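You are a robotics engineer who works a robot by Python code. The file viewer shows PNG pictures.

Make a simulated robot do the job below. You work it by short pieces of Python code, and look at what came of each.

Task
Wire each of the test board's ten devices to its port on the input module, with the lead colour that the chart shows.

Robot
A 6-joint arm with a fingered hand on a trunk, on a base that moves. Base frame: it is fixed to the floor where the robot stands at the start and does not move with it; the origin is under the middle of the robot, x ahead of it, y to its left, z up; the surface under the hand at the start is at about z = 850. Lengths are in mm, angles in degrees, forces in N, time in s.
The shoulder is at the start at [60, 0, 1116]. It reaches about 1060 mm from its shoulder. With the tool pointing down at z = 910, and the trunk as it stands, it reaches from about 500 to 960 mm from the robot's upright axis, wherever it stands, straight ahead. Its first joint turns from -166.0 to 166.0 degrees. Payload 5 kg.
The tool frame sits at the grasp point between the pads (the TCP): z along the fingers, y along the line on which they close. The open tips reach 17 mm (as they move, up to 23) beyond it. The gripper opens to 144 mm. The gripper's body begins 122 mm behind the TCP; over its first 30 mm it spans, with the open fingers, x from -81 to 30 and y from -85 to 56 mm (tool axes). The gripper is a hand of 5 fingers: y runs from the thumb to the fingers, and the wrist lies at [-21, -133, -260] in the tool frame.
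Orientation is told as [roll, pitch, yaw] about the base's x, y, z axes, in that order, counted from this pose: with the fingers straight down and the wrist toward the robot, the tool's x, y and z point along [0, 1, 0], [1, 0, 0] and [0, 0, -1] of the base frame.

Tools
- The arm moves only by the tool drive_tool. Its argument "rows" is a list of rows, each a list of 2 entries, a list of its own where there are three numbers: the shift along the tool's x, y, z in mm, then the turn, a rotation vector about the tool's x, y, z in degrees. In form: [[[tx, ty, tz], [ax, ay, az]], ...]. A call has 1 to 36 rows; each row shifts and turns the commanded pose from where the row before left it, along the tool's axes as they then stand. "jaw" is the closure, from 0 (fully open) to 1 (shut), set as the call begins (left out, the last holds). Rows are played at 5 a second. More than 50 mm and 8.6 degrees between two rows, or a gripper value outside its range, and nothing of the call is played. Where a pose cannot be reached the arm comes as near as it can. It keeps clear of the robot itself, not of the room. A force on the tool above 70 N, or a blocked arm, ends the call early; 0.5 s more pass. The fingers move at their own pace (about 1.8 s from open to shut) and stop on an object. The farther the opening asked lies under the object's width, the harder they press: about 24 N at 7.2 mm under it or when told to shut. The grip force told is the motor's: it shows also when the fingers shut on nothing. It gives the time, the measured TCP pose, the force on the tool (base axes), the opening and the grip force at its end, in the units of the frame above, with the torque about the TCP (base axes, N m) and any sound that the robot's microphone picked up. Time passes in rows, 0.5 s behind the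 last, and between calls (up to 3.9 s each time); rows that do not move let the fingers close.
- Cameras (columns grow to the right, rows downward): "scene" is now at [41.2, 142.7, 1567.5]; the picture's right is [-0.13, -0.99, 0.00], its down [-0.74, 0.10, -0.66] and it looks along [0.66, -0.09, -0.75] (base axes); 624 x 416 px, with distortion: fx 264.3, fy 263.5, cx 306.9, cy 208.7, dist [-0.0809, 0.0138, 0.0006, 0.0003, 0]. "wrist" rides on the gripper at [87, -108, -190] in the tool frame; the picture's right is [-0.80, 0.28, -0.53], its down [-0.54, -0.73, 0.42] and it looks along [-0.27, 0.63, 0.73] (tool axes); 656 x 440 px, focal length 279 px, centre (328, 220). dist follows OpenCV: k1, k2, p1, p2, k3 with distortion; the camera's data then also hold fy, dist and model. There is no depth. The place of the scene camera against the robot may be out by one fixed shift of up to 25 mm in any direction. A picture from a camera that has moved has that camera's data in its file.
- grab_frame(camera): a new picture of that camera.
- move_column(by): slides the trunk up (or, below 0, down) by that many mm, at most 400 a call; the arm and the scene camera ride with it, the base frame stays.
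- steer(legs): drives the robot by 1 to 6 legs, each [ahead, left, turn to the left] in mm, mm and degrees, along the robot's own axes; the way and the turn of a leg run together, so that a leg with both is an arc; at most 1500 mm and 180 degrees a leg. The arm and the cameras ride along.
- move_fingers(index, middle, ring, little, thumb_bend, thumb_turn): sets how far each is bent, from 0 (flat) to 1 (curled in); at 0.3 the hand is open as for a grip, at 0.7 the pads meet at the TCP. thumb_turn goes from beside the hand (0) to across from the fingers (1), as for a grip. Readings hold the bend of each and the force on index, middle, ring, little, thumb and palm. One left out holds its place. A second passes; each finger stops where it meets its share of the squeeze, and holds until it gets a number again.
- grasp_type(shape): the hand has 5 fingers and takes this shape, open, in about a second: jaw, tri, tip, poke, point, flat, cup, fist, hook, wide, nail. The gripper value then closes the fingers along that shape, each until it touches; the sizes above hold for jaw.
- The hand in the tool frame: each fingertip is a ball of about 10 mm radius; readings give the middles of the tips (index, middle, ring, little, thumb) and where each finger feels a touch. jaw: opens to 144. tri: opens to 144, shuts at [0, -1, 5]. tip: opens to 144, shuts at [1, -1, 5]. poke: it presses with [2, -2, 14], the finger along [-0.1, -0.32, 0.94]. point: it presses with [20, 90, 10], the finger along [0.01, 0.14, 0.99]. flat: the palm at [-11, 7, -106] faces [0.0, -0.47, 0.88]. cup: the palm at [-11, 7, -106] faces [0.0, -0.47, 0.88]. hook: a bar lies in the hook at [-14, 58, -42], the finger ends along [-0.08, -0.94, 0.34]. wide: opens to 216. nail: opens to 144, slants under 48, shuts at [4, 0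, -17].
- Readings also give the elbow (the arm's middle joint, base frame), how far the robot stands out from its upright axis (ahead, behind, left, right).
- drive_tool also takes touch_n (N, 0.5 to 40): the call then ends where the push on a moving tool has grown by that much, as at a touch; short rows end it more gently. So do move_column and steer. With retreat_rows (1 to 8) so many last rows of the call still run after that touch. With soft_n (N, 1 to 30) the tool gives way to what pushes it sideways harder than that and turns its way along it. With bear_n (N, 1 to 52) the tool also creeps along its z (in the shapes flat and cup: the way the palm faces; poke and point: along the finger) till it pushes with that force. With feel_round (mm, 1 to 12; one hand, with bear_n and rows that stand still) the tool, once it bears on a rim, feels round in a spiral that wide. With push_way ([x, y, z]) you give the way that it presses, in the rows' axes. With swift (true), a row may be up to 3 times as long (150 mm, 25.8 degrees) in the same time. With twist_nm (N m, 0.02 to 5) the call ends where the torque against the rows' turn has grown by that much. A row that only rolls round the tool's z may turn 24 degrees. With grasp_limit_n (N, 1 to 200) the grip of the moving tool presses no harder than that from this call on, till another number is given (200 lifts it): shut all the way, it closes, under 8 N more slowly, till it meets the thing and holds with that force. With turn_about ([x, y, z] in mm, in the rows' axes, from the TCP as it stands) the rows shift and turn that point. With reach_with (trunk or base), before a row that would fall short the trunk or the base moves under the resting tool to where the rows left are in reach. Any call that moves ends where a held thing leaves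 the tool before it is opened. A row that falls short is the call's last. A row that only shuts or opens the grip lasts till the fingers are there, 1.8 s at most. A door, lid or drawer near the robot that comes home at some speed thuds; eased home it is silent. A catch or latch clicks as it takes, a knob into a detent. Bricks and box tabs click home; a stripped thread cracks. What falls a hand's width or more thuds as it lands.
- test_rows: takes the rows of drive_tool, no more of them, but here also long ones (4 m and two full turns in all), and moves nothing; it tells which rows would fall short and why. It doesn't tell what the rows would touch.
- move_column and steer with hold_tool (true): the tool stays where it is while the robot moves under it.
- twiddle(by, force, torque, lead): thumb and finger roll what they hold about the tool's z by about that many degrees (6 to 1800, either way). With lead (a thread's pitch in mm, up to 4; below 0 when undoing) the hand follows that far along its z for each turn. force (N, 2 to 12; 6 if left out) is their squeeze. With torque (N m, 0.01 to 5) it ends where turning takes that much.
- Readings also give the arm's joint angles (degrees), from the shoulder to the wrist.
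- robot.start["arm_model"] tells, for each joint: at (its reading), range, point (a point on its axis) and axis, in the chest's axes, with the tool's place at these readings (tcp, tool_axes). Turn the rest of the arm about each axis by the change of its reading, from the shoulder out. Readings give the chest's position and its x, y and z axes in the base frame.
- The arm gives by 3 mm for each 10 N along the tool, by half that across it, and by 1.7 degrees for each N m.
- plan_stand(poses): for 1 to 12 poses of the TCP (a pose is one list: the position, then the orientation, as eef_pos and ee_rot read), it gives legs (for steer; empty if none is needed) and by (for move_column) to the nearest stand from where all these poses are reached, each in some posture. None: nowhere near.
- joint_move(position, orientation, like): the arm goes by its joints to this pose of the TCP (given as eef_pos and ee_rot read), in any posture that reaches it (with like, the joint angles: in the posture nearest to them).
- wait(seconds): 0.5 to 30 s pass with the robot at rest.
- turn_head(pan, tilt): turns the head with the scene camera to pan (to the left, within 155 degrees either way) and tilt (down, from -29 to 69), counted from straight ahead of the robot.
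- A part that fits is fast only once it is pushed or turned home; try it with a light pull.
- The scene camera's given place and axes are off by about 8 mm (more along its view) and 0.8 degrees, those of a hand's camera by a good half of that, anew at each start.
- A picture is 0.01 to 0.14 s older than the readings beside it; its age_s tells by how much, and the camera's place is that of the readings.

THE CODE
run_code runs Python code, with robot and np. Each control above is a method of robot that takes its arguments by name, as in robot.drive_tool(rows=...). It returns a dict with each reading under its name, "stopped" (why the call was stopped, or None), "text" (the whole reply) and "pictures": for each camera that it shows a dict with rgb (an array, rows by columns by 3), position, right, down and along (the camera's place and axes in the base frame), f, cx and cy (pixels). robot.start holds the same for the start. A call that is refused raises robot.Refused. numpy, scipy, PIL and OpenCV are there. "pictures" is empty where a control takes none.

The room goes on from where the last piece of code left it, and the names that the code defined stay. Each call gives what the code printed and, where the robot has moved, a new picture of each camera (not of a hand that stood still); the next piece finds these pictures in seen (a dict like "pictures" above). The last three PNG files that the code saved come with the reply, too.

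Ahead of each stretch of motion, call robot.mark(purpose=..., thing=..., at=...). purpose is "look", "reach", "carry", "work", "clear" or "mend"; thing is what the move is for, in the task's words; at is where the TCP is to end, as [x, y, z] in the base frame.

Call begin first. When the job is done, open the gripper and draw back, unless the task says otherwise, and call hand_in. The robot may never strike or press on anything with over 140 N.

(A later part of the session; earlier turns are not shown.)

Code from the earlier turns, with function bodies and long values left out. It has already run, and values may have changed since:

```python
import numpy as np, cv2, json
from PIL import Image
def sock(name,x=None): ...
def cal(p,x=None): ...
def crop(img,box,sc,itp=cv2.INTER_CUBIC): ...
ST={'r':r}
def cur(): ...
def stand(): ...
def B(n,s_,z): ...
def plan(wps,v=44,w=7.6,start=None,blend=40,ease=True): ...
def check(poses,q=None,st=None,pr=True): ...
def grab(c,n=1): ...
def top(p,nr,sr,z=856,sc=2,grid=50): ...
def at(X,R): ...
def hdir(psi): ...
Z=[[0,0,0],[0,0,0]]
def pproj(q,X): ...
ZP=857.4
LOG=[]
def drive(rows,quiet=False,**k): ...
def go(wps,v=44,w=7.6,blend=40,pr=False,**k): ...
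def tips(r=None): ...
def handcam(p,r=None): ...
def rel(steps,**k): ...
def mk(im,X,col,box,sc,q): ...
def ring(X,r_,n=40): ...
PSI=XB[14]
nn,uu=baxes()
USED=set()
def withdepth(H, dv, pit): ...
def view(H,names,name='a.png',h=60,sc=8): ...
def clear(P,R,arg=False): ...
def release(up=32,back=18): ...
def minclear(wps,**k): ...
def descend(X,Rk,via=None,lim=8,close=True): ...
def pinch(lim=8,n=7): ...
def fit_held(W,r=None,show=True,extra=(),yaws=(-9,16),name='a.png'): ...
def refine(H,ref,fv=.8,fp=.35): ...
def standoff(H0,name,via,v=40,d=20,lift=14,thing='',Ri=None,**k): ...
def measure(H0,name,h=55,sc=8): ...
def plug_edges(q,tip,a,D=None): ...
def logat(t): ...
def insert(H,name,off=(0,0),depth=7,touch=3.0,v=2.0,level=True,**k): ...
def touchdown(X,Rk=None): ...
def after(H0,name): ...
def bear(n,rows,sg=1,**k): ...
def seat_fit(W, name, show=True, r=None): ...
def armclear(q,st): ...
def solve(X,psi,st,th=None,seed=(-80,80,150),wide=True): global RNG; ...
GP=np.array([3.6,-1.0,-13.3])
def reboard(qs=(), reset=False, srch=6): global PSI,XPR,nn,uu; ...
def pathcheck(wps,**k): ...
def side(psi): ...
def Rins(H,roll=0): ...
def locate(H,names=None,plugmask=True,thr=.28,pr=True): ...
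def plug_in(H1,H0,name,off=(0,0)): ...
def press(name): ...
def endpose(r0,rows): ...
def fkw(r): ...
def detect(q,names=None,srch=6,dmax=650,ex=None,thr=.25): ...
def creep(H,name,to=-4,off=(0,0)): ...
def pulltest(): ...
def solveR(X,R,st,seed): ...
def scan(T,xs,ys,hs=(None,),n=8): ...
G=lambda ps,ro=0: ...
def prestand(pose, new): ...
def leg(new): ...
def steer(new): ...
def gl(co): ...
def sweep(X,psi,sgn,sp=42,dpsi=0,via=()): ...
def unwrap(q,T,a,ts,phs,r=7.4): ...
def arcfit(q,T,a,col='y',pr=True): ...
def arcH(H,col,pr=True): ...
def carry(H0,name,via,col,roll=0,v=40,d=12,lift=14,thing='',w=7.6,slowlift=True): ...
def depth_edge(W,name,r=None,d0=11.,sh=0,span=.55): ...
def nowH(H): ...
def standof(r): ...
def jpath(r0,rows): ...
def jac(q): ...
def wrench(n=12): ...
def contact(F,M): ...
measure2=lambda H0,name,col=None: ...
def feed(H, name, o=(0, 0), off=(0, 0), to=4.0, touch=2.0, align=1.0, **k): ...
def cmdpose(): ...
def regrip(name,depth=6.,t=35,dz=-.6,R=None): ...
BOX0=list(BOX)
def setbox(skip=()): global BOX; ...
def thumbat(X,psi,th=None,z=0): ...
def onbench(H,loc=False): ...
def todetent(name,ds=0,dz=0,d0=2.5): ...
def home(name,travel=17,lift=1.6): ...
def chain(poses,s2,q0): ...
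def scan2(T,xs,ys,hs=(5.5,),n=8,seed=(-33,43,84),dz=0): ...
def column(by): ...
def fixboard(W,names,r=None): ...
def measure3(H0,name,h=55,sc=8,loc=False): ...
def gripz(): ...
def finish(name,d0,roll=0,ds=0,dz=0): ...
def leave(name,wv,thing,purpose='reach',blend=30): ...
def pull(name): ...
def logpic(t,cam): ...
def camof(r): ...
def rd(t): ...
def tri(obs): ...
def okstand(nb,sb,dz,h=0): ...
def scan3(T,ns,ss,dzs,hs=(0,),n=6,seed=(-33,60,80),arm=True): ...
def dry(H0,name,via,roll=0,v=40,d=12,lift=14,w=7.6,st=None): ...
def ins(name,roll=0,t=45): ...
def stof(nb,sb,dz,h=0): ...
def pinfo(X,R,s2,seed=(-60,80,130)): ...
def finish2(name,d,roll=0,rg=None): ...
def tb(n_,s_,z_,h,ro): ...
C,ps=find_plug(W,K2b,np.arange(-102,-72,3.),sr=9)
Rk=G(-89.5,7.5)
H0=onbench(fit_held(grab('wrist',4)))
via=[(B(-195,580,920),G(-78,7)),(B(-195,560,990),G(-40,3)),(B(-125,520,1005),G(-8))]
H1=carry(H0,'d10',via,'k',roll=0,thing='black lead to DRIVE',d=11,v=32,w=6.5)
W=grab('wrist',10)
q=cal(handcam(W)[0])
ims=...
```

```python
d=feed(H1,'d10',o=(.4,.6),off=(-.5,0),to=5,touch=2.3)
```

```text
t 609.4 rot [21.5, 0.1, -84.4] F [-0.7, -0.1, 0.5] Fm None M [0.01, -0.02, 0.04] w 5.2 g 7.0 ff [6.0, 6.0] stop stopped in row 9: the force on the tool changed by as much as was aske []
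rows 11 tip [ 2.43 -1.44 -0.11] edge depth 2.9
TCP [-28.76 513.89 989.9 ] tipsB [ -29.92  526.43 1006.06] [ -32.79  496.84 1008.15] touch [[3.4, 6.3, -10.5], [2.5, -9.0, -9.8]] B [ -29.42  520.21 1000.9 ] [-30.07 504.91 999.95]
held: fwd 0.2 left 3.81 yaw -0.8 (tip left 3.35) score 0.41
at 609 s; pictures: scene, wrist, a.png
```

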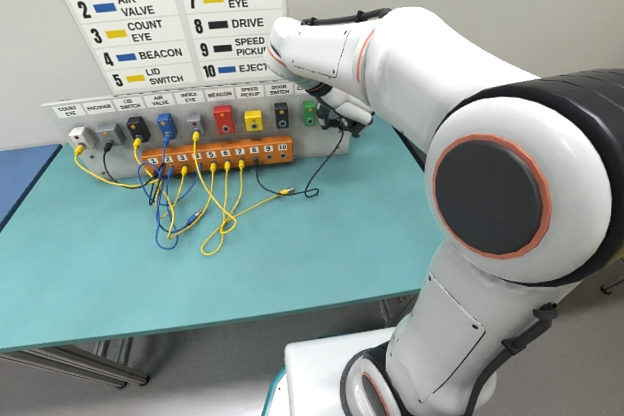

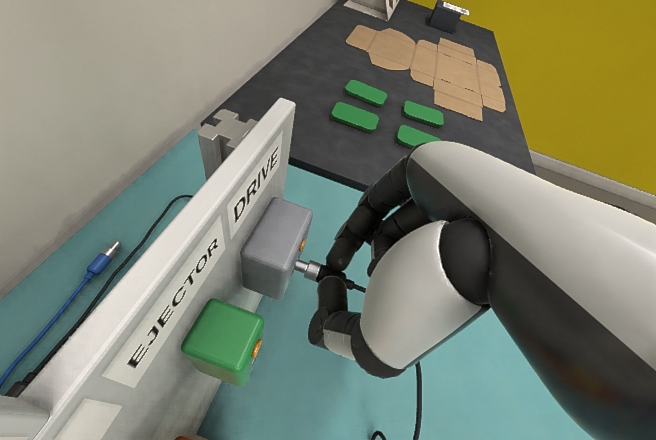

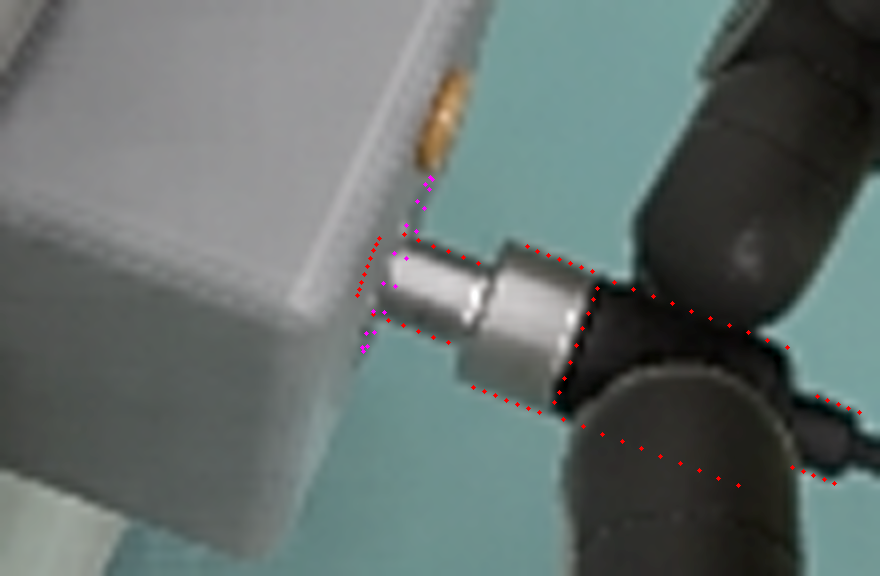

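```python
r=rel([(1.0,.4,0),(1.2,.2,0),(1.2,0,0),(1.2,0,0),(1.0,0,0)],touch_n=4.5);tips()
W=grab('wrist',3);d=depth_edge(W,'d10',d0=5);print('edge',d);Hx=fit_held(W,show=False,yaws=(-12,14));view(nowH(H1),['d10'],h=55)
```

```text
t 611.2 rot [21.3, 0.0, -84.4] F [0.2, 0.5, -0.5] Fm None M [-0.02, 0.0, 0.01] w 5.8 g 13.2 ff [11.1, 11.6] stop stopped in row 5: the force on the tool changed by as much as was aske []
TCP [-27.24 514.74 989.7 ] tipsB [ -27.91  527.14 1006.7 ] [ -30.91  498.25 1007.19] touch [[0.7, 4.9, -9.9], [1.4, -8.9, -10.4]] B [-30.16 519.65 999.18] [-29.75 505.85 999.9 ]
edge 3.8
held: fwd -0.6 left 3.60 yaw -0.5 (tip left 3.28) score 0.38
at 611 s; pictures: scene, wrist, a.png
```

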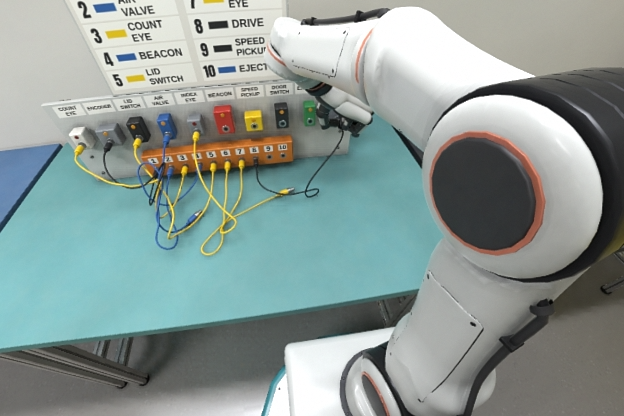

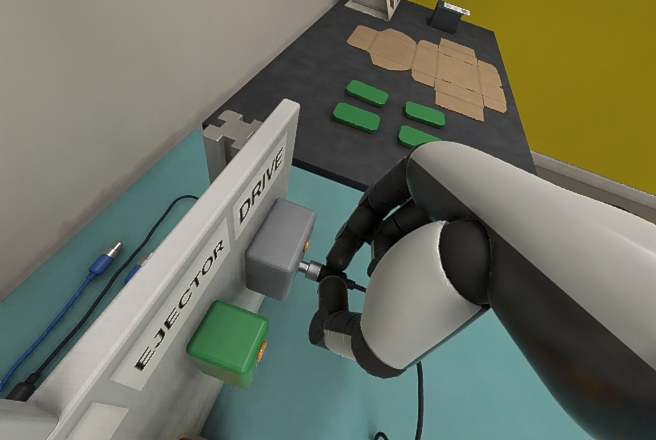

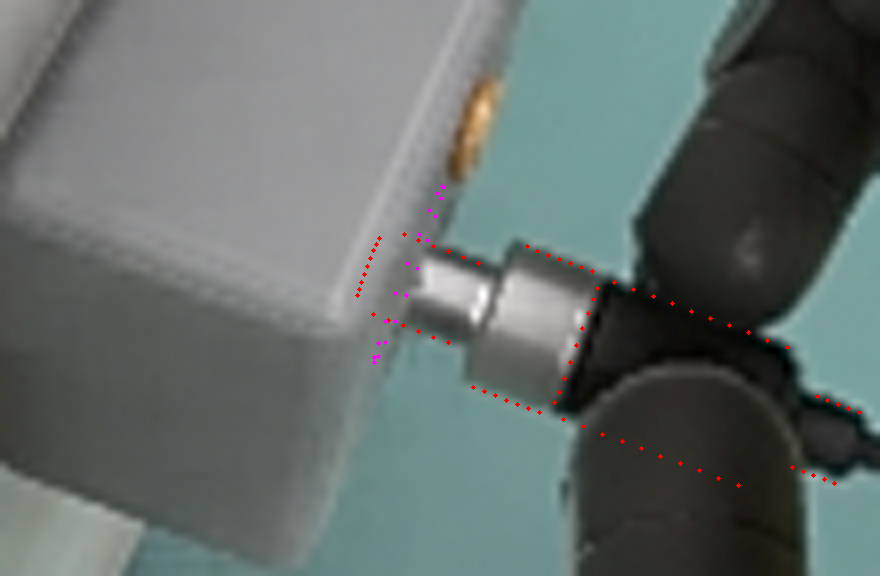

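```python
def pull(name,extra=1.6):
    r=ST['r'];f=-np.array(r.get('mean force') or r['force'])@nn;b=f*.37+2.8+extra
    r=rel([(-b*.45,0,0),(-b*.35,0,0),(-b*.2,0,0),(0,0,0),(0,0,0),(0,0,0)]);W=grab('wrist',2);d=depth_edge(W,name);f=np.array(r['mean force'])@nn;print('pull %.1f N, edge depth'%f,d)
    c=np.round(pproj(cal(handcam(W)[0]),sock(name)-nn*15)[0]).astype(int);Image.fromarray(crop(W['rgb'],(c[0]-45,c[1]-35,c[0]+55,c[1]+35),7)).save('a.png');return f,d
if regrip('d10',depth=4.2,t=36.0,dz=-2.2,R=G(PSI-2,0)):
    if home('d10',travel=17.5,lift=1.6):
        f,d=pull('d10')
        if d>10 and f>1.5: USED.add('d10')
print(sorted(USED))
```

```text
shift [-2.9  -1.27 -5.53]
GP off [-31.9   -1.76  -1.97]
depth 4.7
t 615.0 rot [22.2, -0.2, -86.6] F [-0.1, -1.3, 0.5] Fm [-0.23, -0.37, 0.13] M [-0.01, -0.04, 0.02] w 9.0 g 24.2 ff [19.2, 18.2] stop  []
TCP [-30.19 511.95 984.8 ] tipsB [ -32.91  526.11 1001.97] [ -33.15  496.37 1003.63] touch [[4.0, 6.6, -16.0], [3.4, -6.6, -16.5]] B [ -32.75  518.41 1001.15] [ -33.05  505.19 1001.34]
t 617.4 rot [22.4, 0.0, -86.9] F [-17.9, -1.5, 2.1] Fm [-17.25, -1.39, 1.91] M [-0.04, -0.19, -0.02] w 7.9 g 24.1 ff [21.5, 21.0] stop  [('heard', 'snap')]
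TCP [-18.03 512.99 988.1 ] tipsB [ -20.28  525.11 1005.  ] [ -24.78  497.41 1005.41] touch [[0.8, 6.7, -12.6], [0.9, -7.4, -13.3]] B [ -22.35  519.52 1000.05] [ -21.98  505.43 1000.74]
edge depth 11.7
seat: depth 11.6 nose-left 0.3 shift -0.6 score 0.33
t 618.7 rot [22.1, -0.3, -86.4] F [5.0, 1.2, 1.4] Fm [5.11, 0.83, 0.95] M [-0.05, 0.09, 0.08] w 6.7 g 24.0 ff [20.2, 21.0] stop  []
pull 5.2 N, edge depth 11.5
['d1', 'd10', 'd2', 'd3', 'd4', 'd5', 'p1', 'p2', 'p3', 'p4', 'p5', 'p6', 'p7', 'p8']
at 619 s; pictures: scene, wrist, a.png
```

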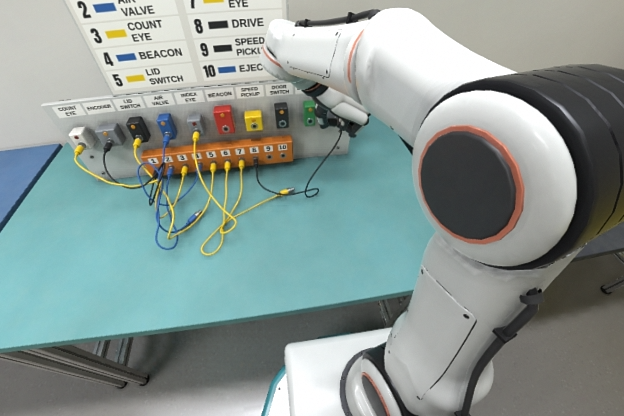

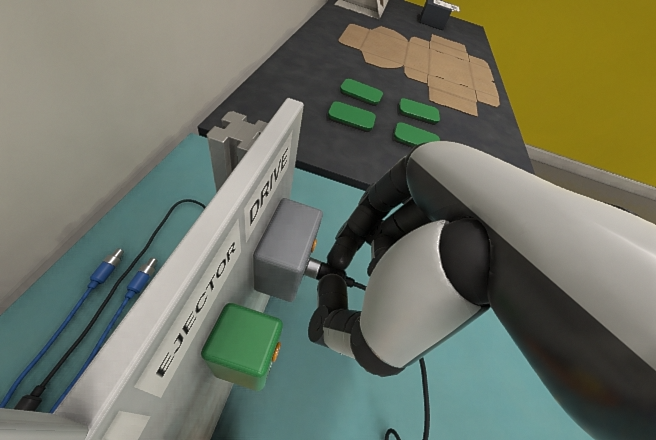

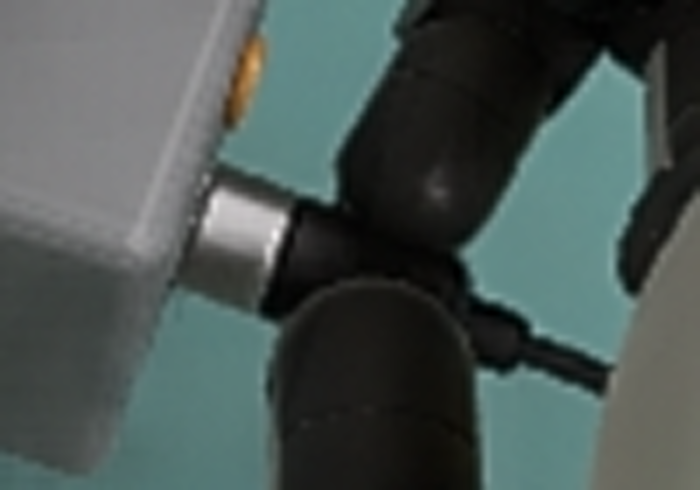

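```python
S=grab('scene',6);W=grab('wrist',6)
Image.fromarray(top(S,(-420,120),(0,650),sc=2,grid=50)).save('b.png')
Image.fromarray(top(handcam(W)[0],(60,310),(300,800),sc=2.5,grid=50)).save('a.png')
Image.fromarray(crop(S['rgb'],(140,130,360,270),6)).save('c.png')
print(len(LOG))
```

```text
219
at 619 s; pictures: b.png, a.png, c.png
```

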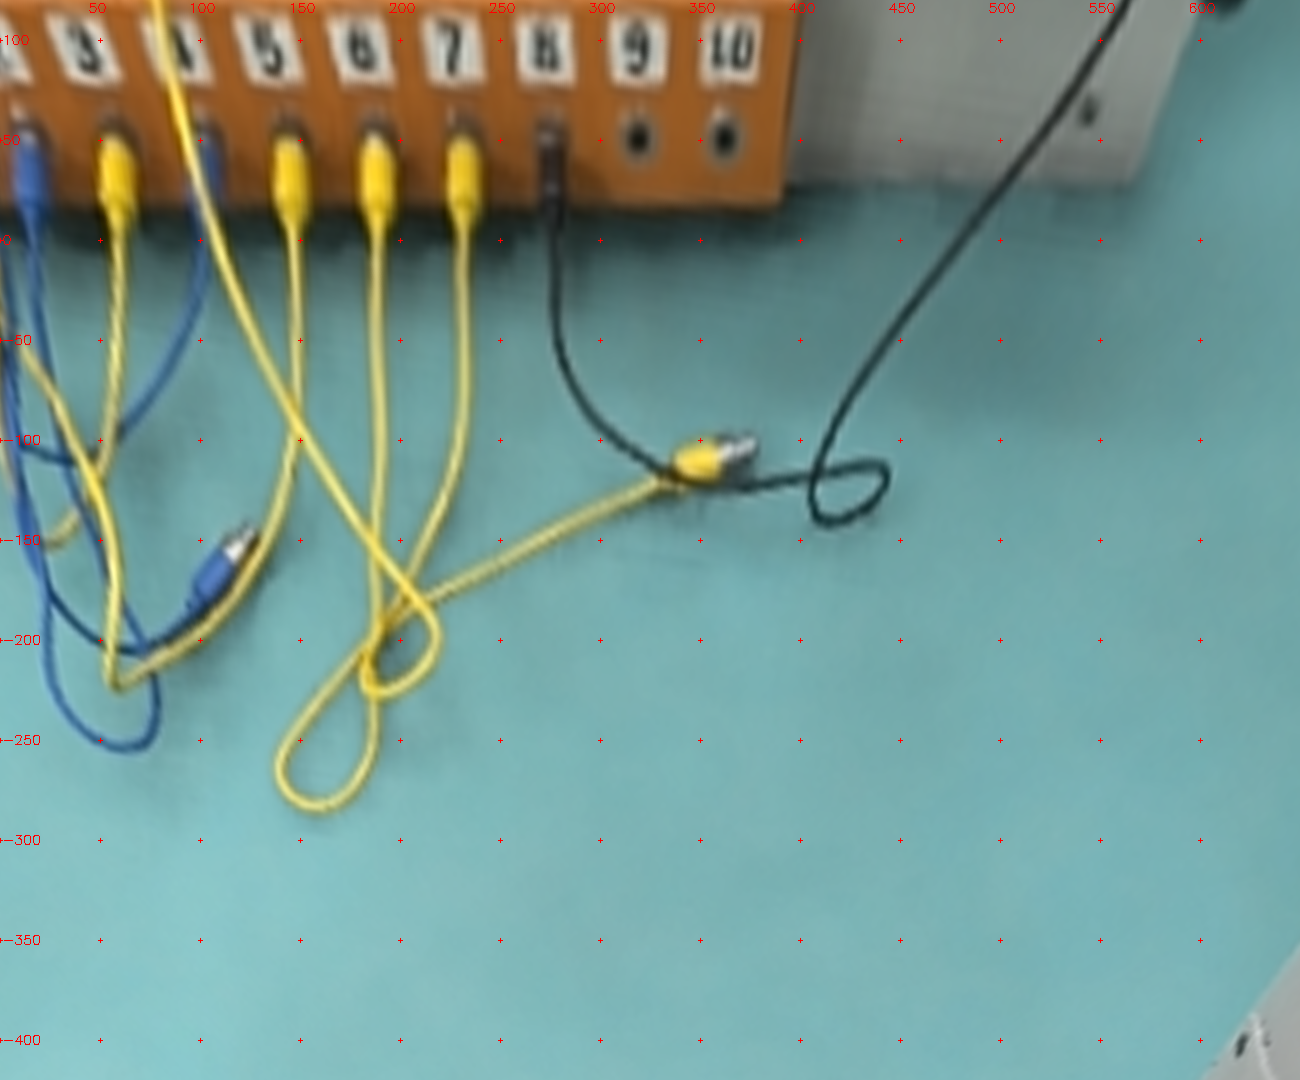

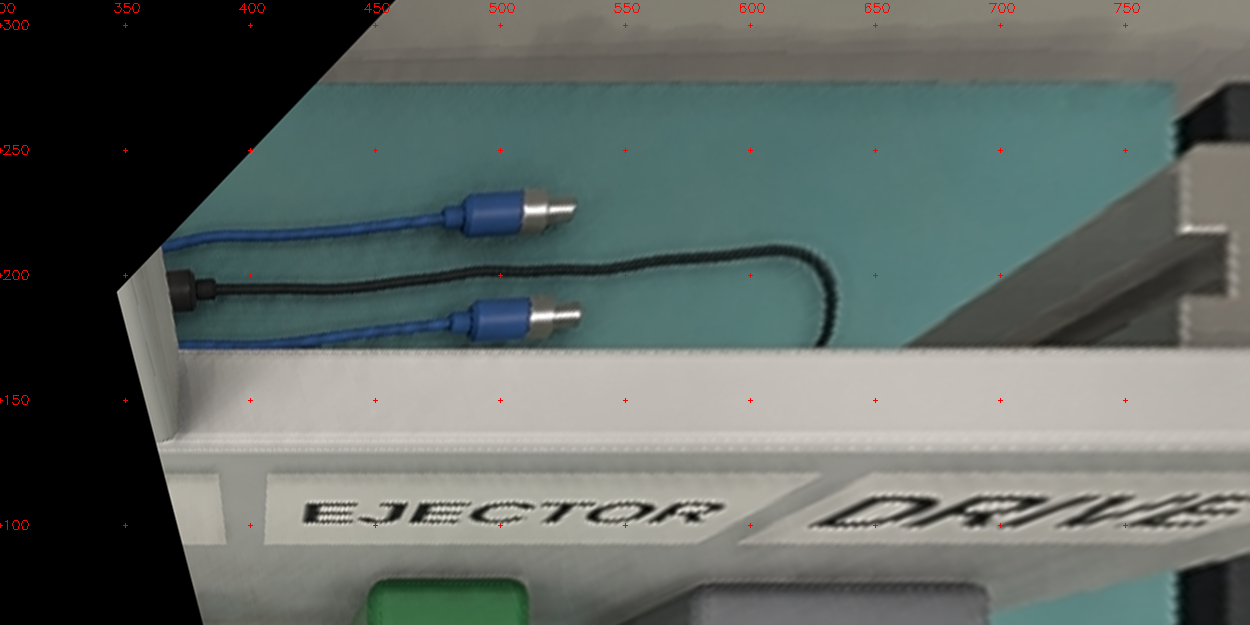

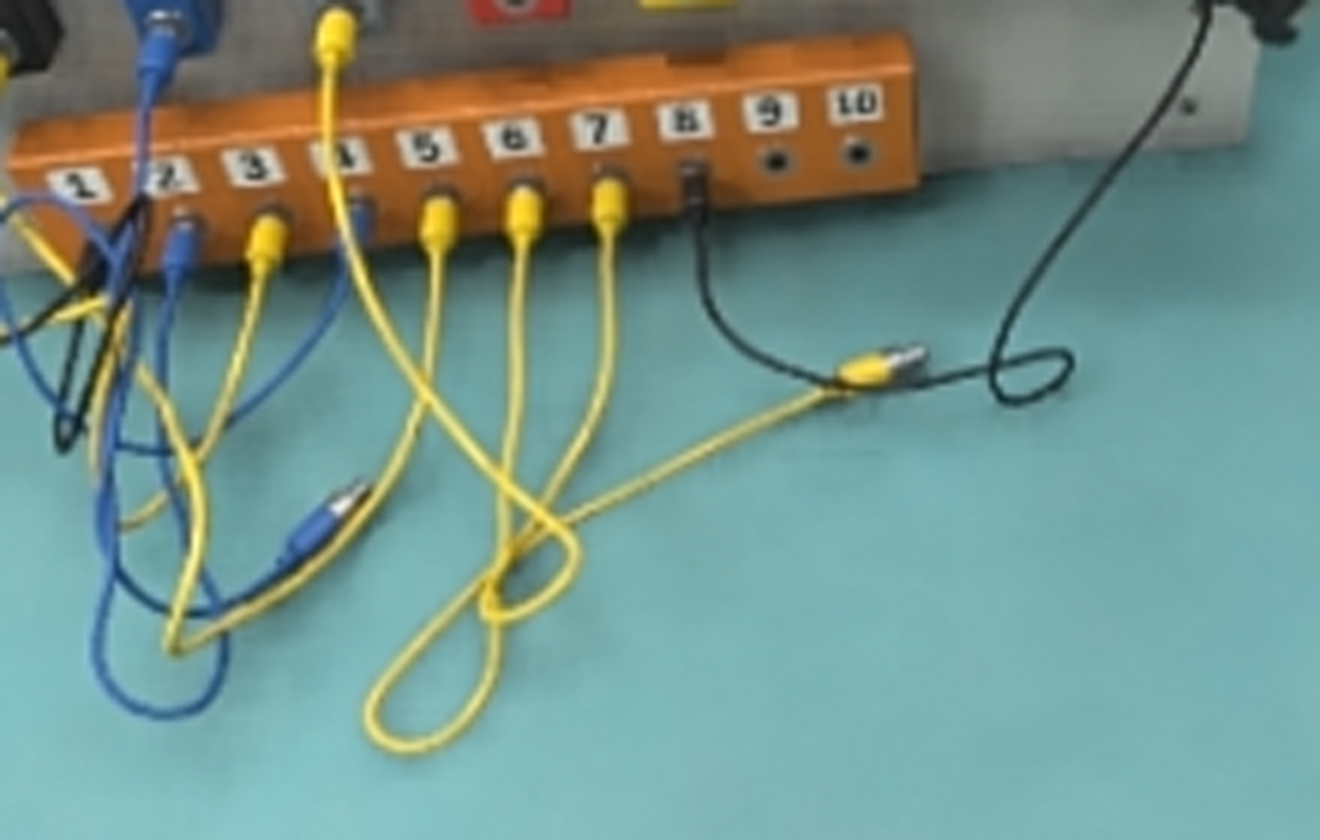

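```python
Yc=B(-142,283,ZP)
print(pinfo(Yc,G(-45,2),stand()));print(pinfo(B(-375,280,ZP),G(-10,0),stand()))
wv=[at(B(-130,440,1040),G(-8,2)),at(B(-165,320,975),G(-35,3)),at(Yc+[0,0,48],G(-45,3))]
r=leave('d10',wv,'yellow lead of port 6, its free end');tips()
W=grab('wrist',3)
Image.fromarray(top(handcam(W)[0],(-240,-40),(180,420),z=853,sc=4,grid=20)).save('c.png')
```

```text
[-39, 30, 84, -64, 126, 143] e 0.000 sv 0.29 arm 35 hand 33
[-69, -1, 127, -58, 111, 152] e 0.000 sv 0.45 arm 121 hand 270
n 10 end q [-39.0, 27.0, 82.0, -69.0, 134.0, 137.0] max err 0.0001 min sv 0.26 max dq 8.5 qmin [-39.0, -3.0, 82.0, -77.0, 88.0, 98.0] qmax [-15.0, 27.0, 102.0, -69.0, 135.0, 137.0]
clear [21, 52, 82, 108, 112, 111, 111, 93, 60, 46]
t 623.9 rot [22.0, 3.2, -135.3] F [-0.1, -0.6, -0.4] Fm None M [-0.01, 0.01, -0.03] w 26.4 g 0.1 ff [0.0, 0.0] stop  []
TCP [-141.49  281.37  892.2 ] tipsB [-163.65  294.19  906.94] [-126.77  263.87  911.09] touch [] B
at 624 s; pictures: scene, wrist, c.png
```

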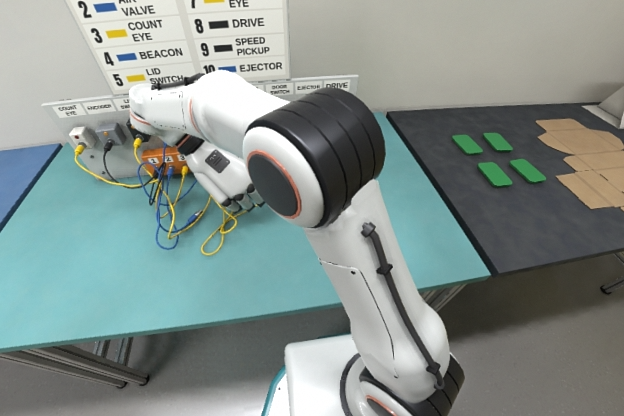

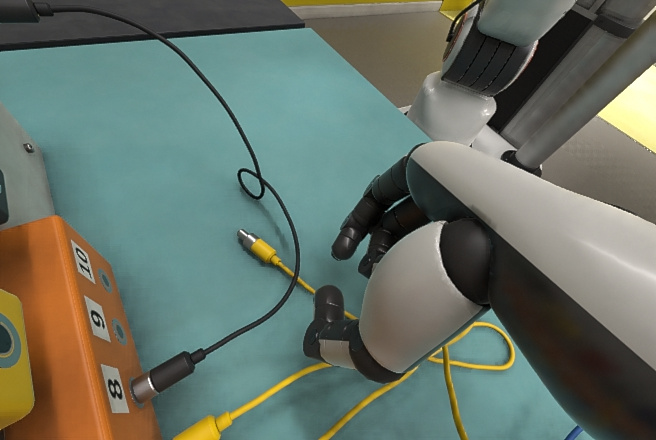

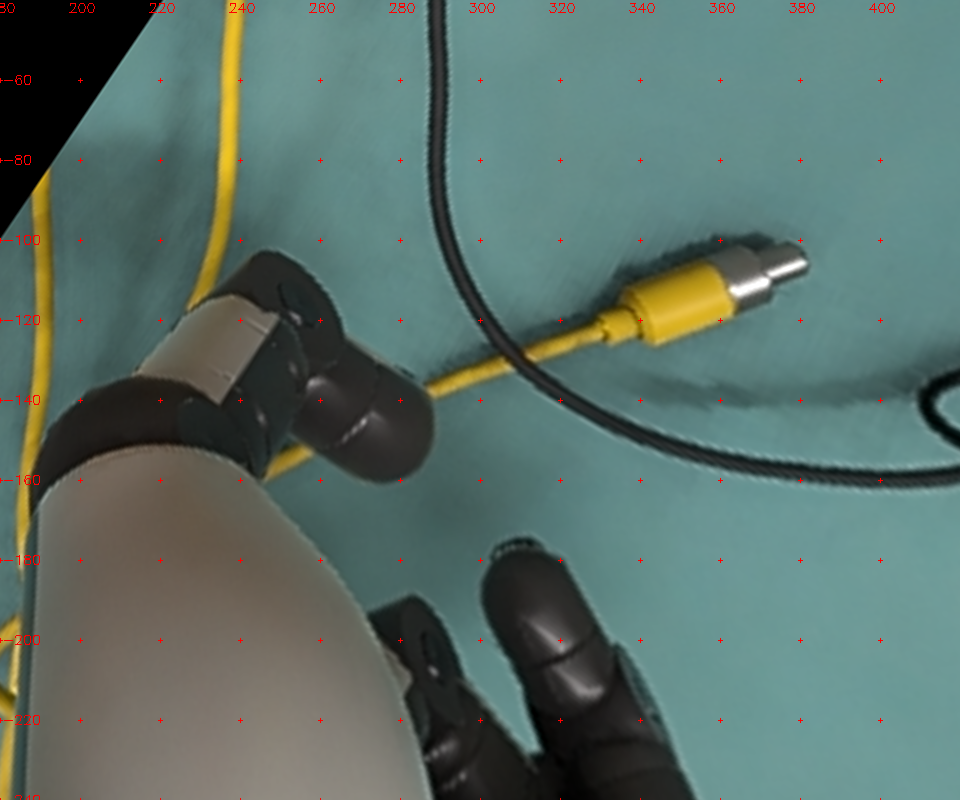

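```python
Yc=B(-142.5,278,ZP);Rk=G(-50,0)
robot.mark(purpose='reach',thing='yellow lead of port 6, its free end',at=at(Yc,Rk)[0].tolist())
descend(Yc,Rk,close=False)
r=pinch(8,8)
W=grab('wrist',3);Image.fromarray(crop(W['rgb'],(260,200,400,330),7)).save('a.png');print(r['fingertips'])
```

```text
t 626.8 rot [21.9, 0.1, -140.1] F [-1.1, 0.1, 0.6] Fm None M [-0.02, 0.0, -0.01] w 26.4 g 0.0 ff [0.6, 0.0] stop stopped in row 4: the force on the tool changed by as much as was aske []
TCP [-142.19  280.3   843.8 ] tipsB [-163.04  290.62  859.56] [-125.23  263.56  861.46] touch [[-3.4, 15.5, -7.0]] B [-158.23  284.35  849.  ]
t 629.7 rot [21.9, 0.2, -140.1] F [0.2, 0.8, 2.3] Fm [0.43, 0.03, 2.81] M [0.04, 0.01, 0.0] w 0.0 g 7.9 ff [0.6, 1.9] stop  []
TCP [-140.82  279.63  843.1 ] tipsB [-147.38  282.19  858.6 ] [-132.34  269.85  861.67] touch [[-0.9, -1.4, -8.5], [-1.8, -6.7, -7.9]] B [-141.96  275.55  850.66] [-137.94  272.04  849.78]
[[4.3, 6.8, -15.0], [-11.4, -4.8, -82.5], [-35.4, -8.7, -91.3], [-51.5, -8.1, -99.1], [3.9, -12.6, -18.4]]
at 630 s; pictures: scene, wrist, a.png
```

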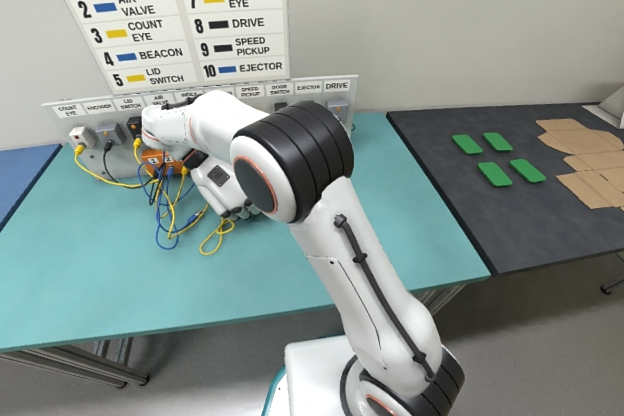

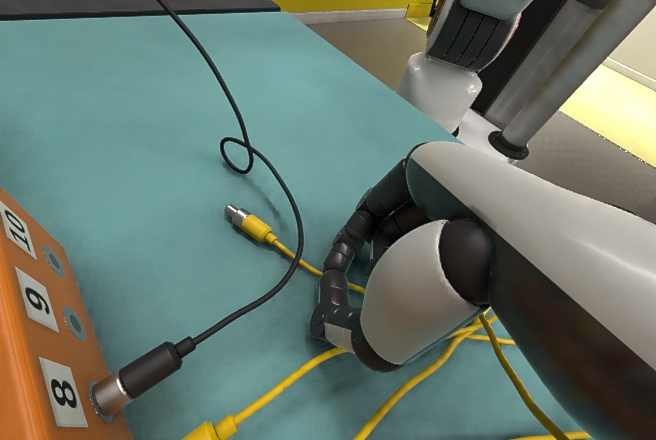

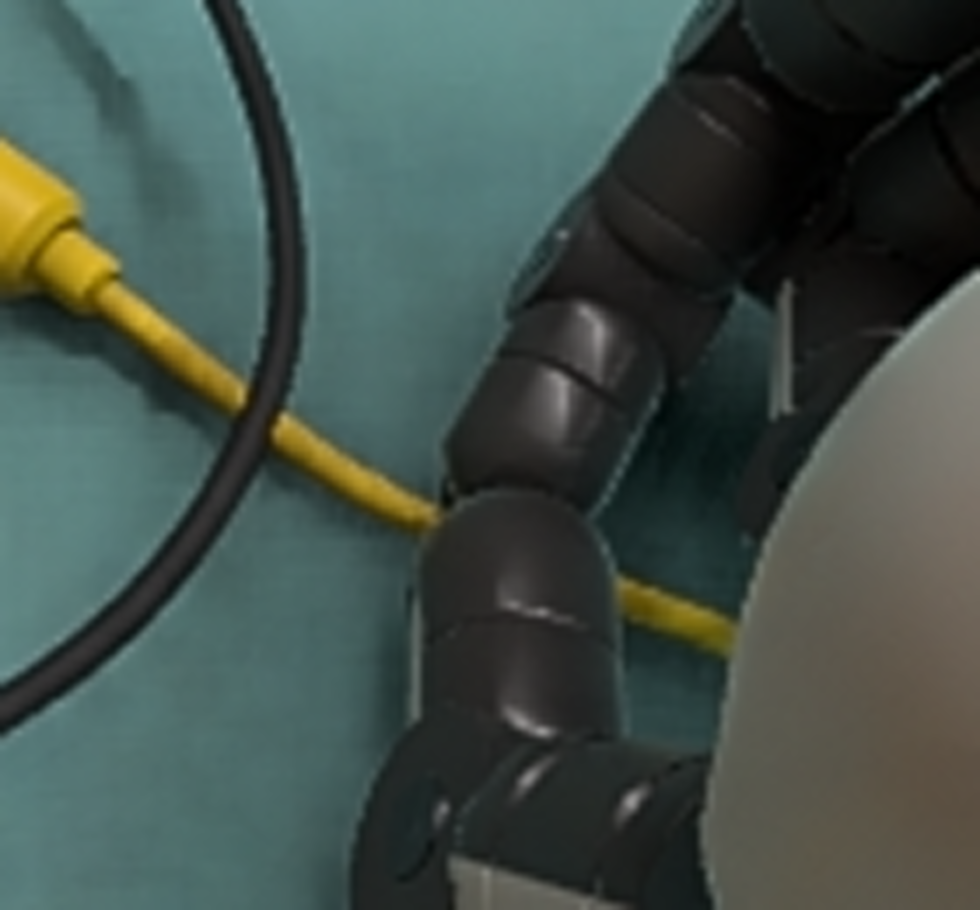

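```python
P,R=cur();z0=(P+R@GP)[2]+1.8
wps=[at(B(-160,268,z0),G(-46)),at(B(-240,272,z0+.5),G(-24)),at(B(-372,282,z0+.5),G(-8))]
print(pathcheck(wps,v=24,w=5,blend=20))
robot.mark(purpose='carry',thing='yellow lead of port 6, its free end, out from under the ports',at=wps[-1][0].tolist())
r=go(wps,v=24,w=5,blend=20);tips()
W=grab('wrist',3);S=grab('scene',3)
Image.fromarray(top(handcam(W)[0],(-420,-60),(100,480),z=855,sc=2.6,grid=50)).save('c.png')
```

```text
n 12 end q [-69.0, -2.0, 128.0, -59.0, 110.0, 150.0] max err 0.0 min sv 0.26 max dq 5.5 qmin [-69.0, -2.0, 81.0, -66.0, 110.0, 142.0] qmax [-40.0, 33.0, 128.0, -59.0, 132.0, 150.0]
clear [33, 62, 73, 86, 103, 123, 123, 123, 123, 123, 123, 123]
33.33402729547909
t 632.6 rot [22.0, -0.3, -98.1] F [0.2, -0.3, 1.9] Fm None M [0.01, 0.04, -0.01] w 0.0 g 3.9 ff [0.1, 0.5] stop  []
TCP [-371.68  284.54  845.2 ] tipsB [-374.83  290.69  860.75] [-371.92  271.42  863.65] touch [[-1.5, -4.3, -6.8]] B [-374.5   279.41  850.92]
at 633 s; pictures: scene, wrist, c.png
```

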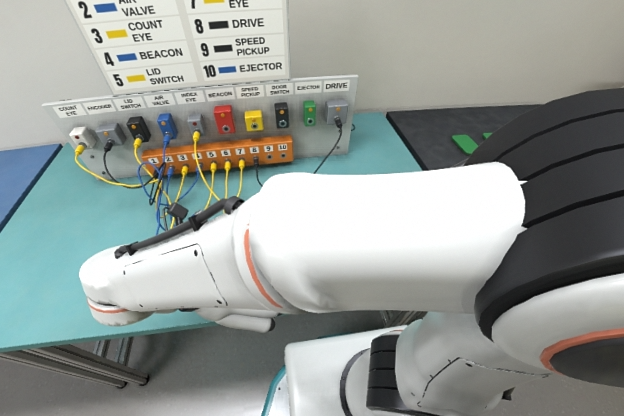

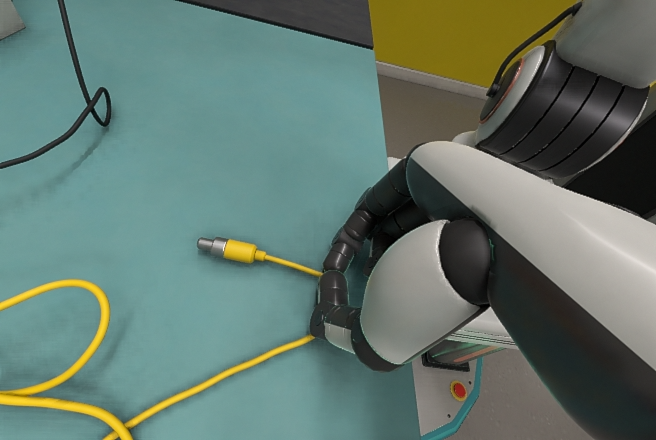

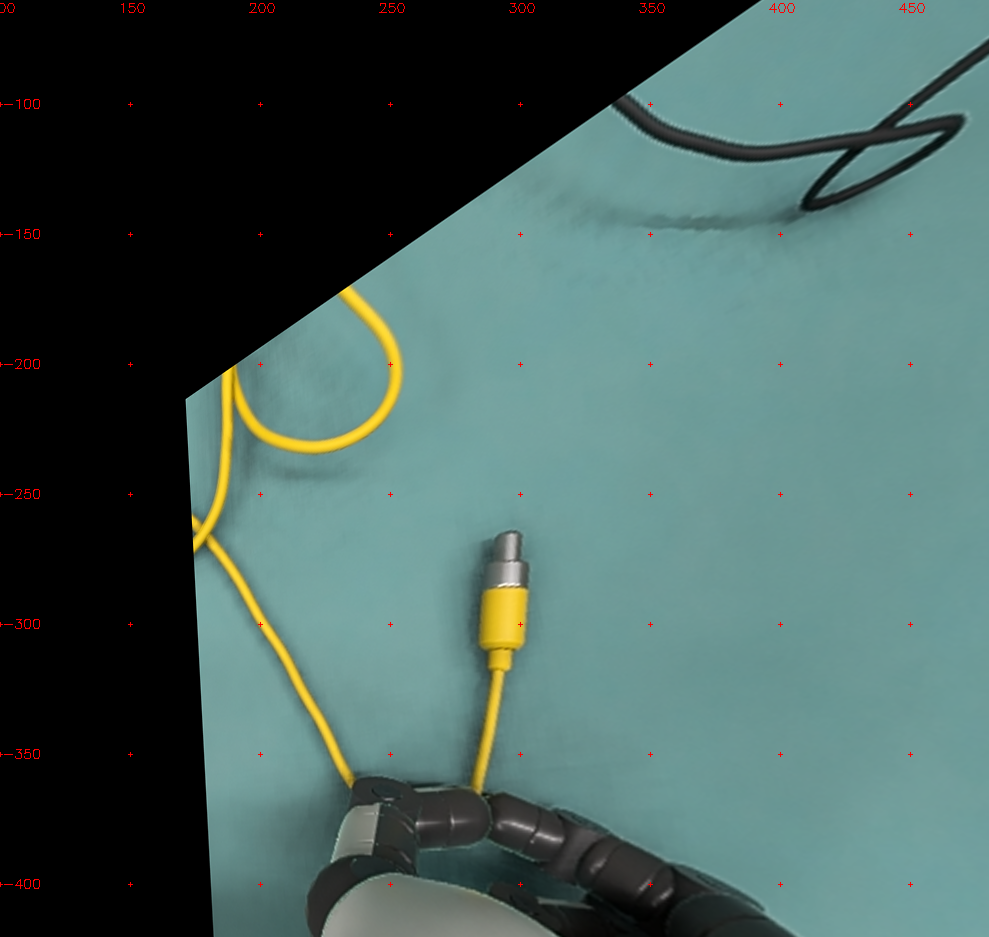

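```python
BOX0.append(((50,500,850),(132,545,875)));setbox()
P,R=cur();Kc=B(163,617,ZP)
wv=[(P+[0,0,25],R),at(B(-330,380,950),G(8,4)),at(B(-250,560,970),G(45,12)),at(B(-90,680,960),G(85,10)),at(B(70,675,935),G(102,4)),at(Kc+[0,0,48]+uu*8,G(106,0))]
pp=plan(wv,blend=40);o=check(pp);print([int(min(clear(*p),armclear(x[0],stand()))) for p,x in zip(pp,o)]);print([round(float(x[2]),2) for x in o])
print(pinfo(Kc,G(106),stand(),seed=(0,60,-40)))
```

```text
n 21 end q [22.0, 51.0, 45.0, 18.0, 78.0, -59.0] max err 0.0002 min sv 0.19 max dq 26.3 qmin [-69.0, -48.0, 45.0, -70.0, 56.0, -61.0] qmax [35.0, 51.0, 143.0, 18.0, 115.0, 146.0]
[145, 172, 198, 218, 227, 219, 198, 184, 171, 157, 146, 143, 139, 126, 109, 96, 90, 86, 70, 48, 41]
[0.44, 0.45, 0.47, 0.43, 0.34, 0.27, 0.23, 0.22, 0.24, 0.27, 0.3, 0.34, 0.39, 0.39, 0.37, 0.34, 0.31, 0.28, 0.24, 0.21, 0.19]
[21, 51, 52, 22, 71, -61] e 0.000 sv 0.22 arm 105 hand 34
at 633 s; pictures: none, as the robot has not moved
```

```python
def show_path(wv,**k):
    pp=plan(wv,**k);o=check(pp);print([int(min(clear(*p),armclear(x[0],stand()))) for p,x in zip(pp,o)]);print([round(float(x[2]),2) for x in o]);print([int(x[3]) for x in o])
for hs in[(0,12,60),(0,25,70),(0,5,45)]:
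    wv=[(P+[0,0,25],R),at(B(-270,370,955),G(hs[0],6)),at(B(-215,560,985),G(hs[1],14)),at(B(-100,690,965),G(hs[2],14)),at(B(60,690,940),G(98,5)),at(Kc+[0,0,48]+uu*8,G(106,0))]
    show_path(wv,blend=40)
```

```text
n 24 end q [22.0, 51.0, 45.0, 18.0, 78.0, -59.0] max err 0.0002 min sv 0.19 max dq 15.8 qmin [-69.0, -32.0, 45.0, -68.0, 53.0, -59.0] qmax [33.0, 51.0, 133.0, 18.0, 115.0, 146.0]
[145, 170, 193, 214, 219, 195, 177, 165, 152, 142, 137, 135, 139, 146, 155, 149, 130, 116, 109, 104, 94, 70, 49, 41]
[0.44, 0.45, 0.45, 0.46, 0.46, 0.42, 0.37, 0.34, 0.31, 0.29, 0.28, 0.29, 0.3, 0.33, 0.36, 0.37, 0.37, 0.35, 0.33, 0.31, 0.27, 0.24, 0.21, 0.19]
[4, 6, 6, 6, 7, 9, 10, 11, 13, 15, 14, 15, 15, 14, 13, 10, 8, 8, 7, 8, 9, 6, 7, 4]
n 22 end q [22.0, 51.0, 45.0, 18.0, 78.0, -59.0] max err 0.0001 min sv 0.19 max dq 20.6 qmin [-69.0, -35.0, 45.0, -68.0, 55.0, -59.0] qmax [34.0, 51.0, 134.0, 18.0, 115.0, 146.0]
[145, 171, 194, 216, 214, 188, 170, 159, 152, 145, 140, 140, 146, 157, 145, 125, 110, 105, 94, 70, 49, 41]
[0.44, 0.45, 0.45, 0.46, 0.46, 0.39, 0.33, 0.29, 0.27, 0.27, 0.29, 0.31, 0.35, 0.38, 0.39, 0.37, 0.34, 0.31, 0.27, 0.24, 0.21, 0.19]
[4, 6, 6, 7, 8, 10, 13, 16, 20, 17, 16, 15, 14, 12, 10, 7, 8, 10, 9, 6, 7, 4]
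n 25 end q [22.0, 51.0, 45.0, 18.0, 78.0, -59.0] max err 0.0002 min sv 0.19 max dq 15.9 qmin [-69.0, -31.0, 45.0, -68.0, 52.0, -59.0] qmax [31.0, 51.0, 132.0, 18.0, 115.0, 146.0]
[145, 170, 192, 214, 220, 197, 179, 164, 150, 138, 130, 128, 133, 143, 147, 143, 130, 120, 112, 106, 104, 94, 69, 49, 41]
[0.44, 0.45, 0.45, 0.46, 0.46, 0.43, 0.39, 0.36, 0.33, 0.31, 0.3, 0.29, 0.3, 0.32, 0.33, 0.34, 0.35, 0.35, 0.34, 0.33, 0.3, 0.27, 0.24, 0.21, 0.19]
[4, 6, 6, 6, 7, 8, 10, 10, 11, 13, 13, 15, 15, 15, 12, 10, 10, 9, 8, 8, 7, 8, 6, 7, 4]
at 633 s; pictures: none, as the robot has not moved
```

```python
robot.mark(purpose='clear',thing='yellow cord',at=(P+[0,0,25]).tolist())
drive([Z,Z],jaw=0.84,quiet=True);P,R=cur()
wv=[(P+[0,0,25],R),at(B(-270,370,955),G(0,6)),at(B(-215,560,985),G(12,14)),at(B(-100,690,965),G(60,14)),at(B(60,690,940),G(98,5)),at(Kc+[0,0,48]+uu*8,G(106,0))]
robot.mark(purpose='reach',thing='black lead behind the board',at=wv[-1][0].tolist())
r=go(wv,blend=40);tips()
W=grab('wrist',4);S=grab('scene',3)
Image.fromarray(top(handcam(W)[0],(20,310),(200,720),z=854,sc=2.6,grid=50)).save('c.png')
Image.fromarray(cv2.resize(W['rgb'],None,fx=2,fy=2,interpolation=cv2.INTER_CUBIC)).save('b.png')
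```

```text
t 638.0 rot [21.5, 9.8, -84.6] F [0.1, 0.0, -0.2] Fm None M [0.01, 0.01, 0.02] w 23.4 g 0.1 ff [0.0, 0.0] stop  []
TCP [-248.37  455.37  956.9 ] tipsB [-250.35  480.02  969.73] [-252.14  436.18  977.37] touch [] B
at 638 s; pictures: scene, wrist, c.png, b.png
```

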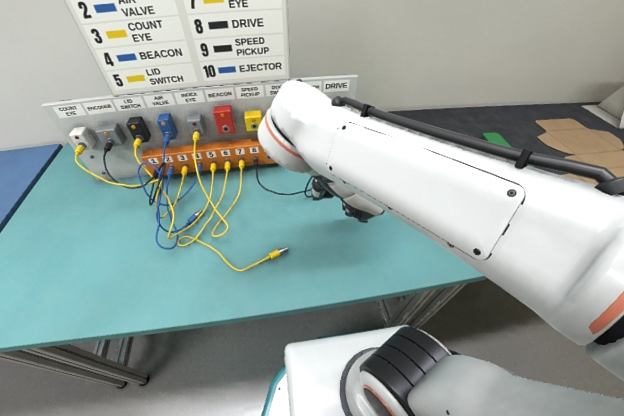

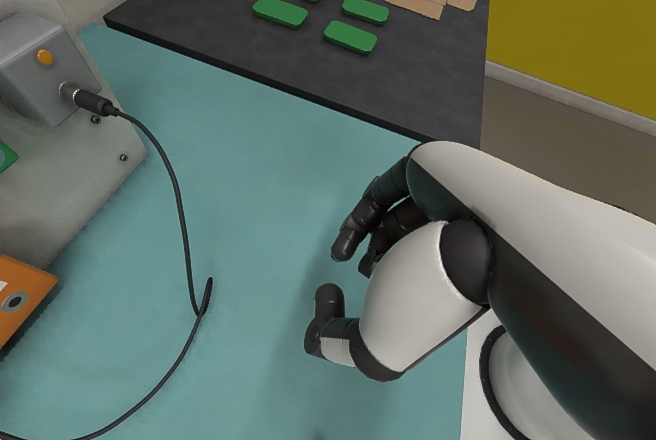

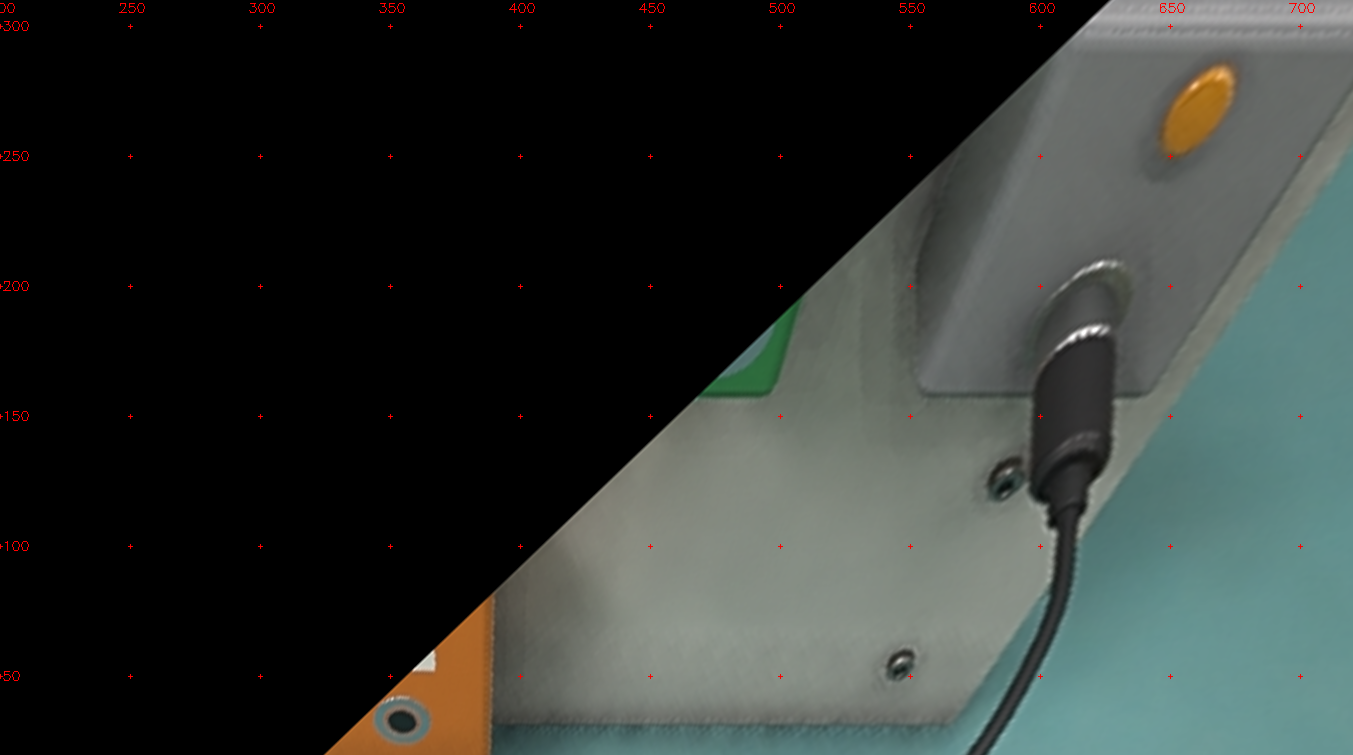

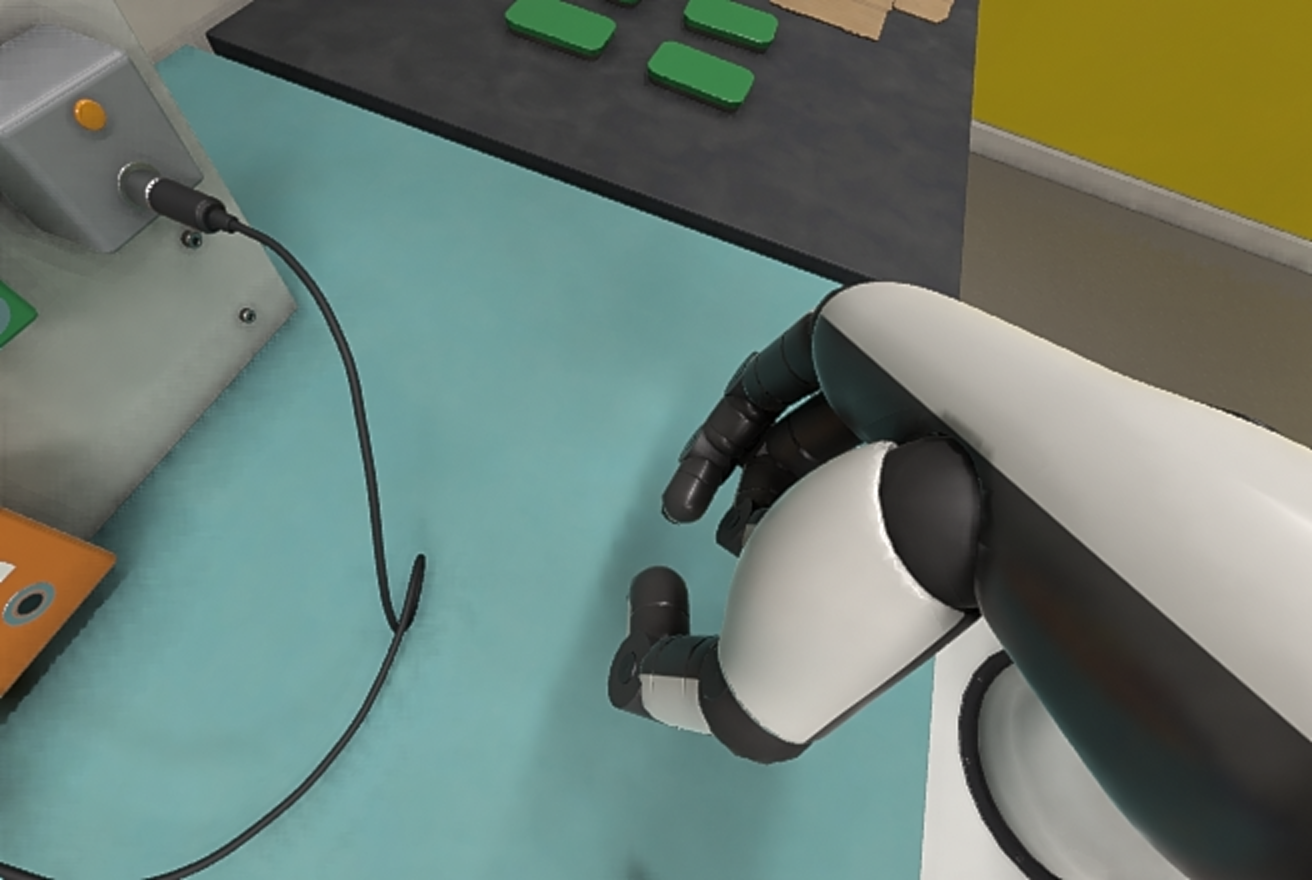

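```python
print(r['text'])
```

```text
time_s: 638.0
eef_pos: [622.5, -114.3, 956.9]
ee_rot: [21.5, 9.8, -84.6]
force: [0.1, 0.0, -0.2]
moment: [0.01, 0.01, 0.02]
width: 23.4
grip_force: 0.1
shape: nail
bend: [0.72, 0.93, 0.95, 0.96, 0.5, 1.0]
finger forces: [0.0, 0.0, 0.0, 0.1, 0.0, 0.1]
fingertips: [[4.3, 22.1, -16.4], [-11.4, -5.4, -67.6], [-34.5, -10.1, -78.4], [-51.6, -12.4, -87.3], [2.7, -22.4, -17.1]]
joint angles: [-28.2, -30.4, 0.0, 132.4, -61.8, 92.0, 105.9]
elbow: [152.3, -253.4, 1257.5]
out of reach, approached as far as the arm can: row 7 (row 7: the arm would meet the robot's body; short by 19.0 mm and 1.0 degrees)
joints allow a turn about the tool's z of: [150.0, 0.0]
trunk travel left (down, up): [-341.0, 249.0]
robot x, y, heading: [214.1, -176.8, 4.0]
stands out: [430.0, 319.0, 319.0, 319.0]
chest position: [216.4, -180.0, 932.3]
chest axes: [[0.9976, 0.0692, 0.0001], [-0.0692, 0.9976, -0.0005], [-0.0001, 0.0005, 1.0]]
head pan, tilt: [-7.8, 48.6]
at 638 s; pictures: none, as the robot has not moved
```

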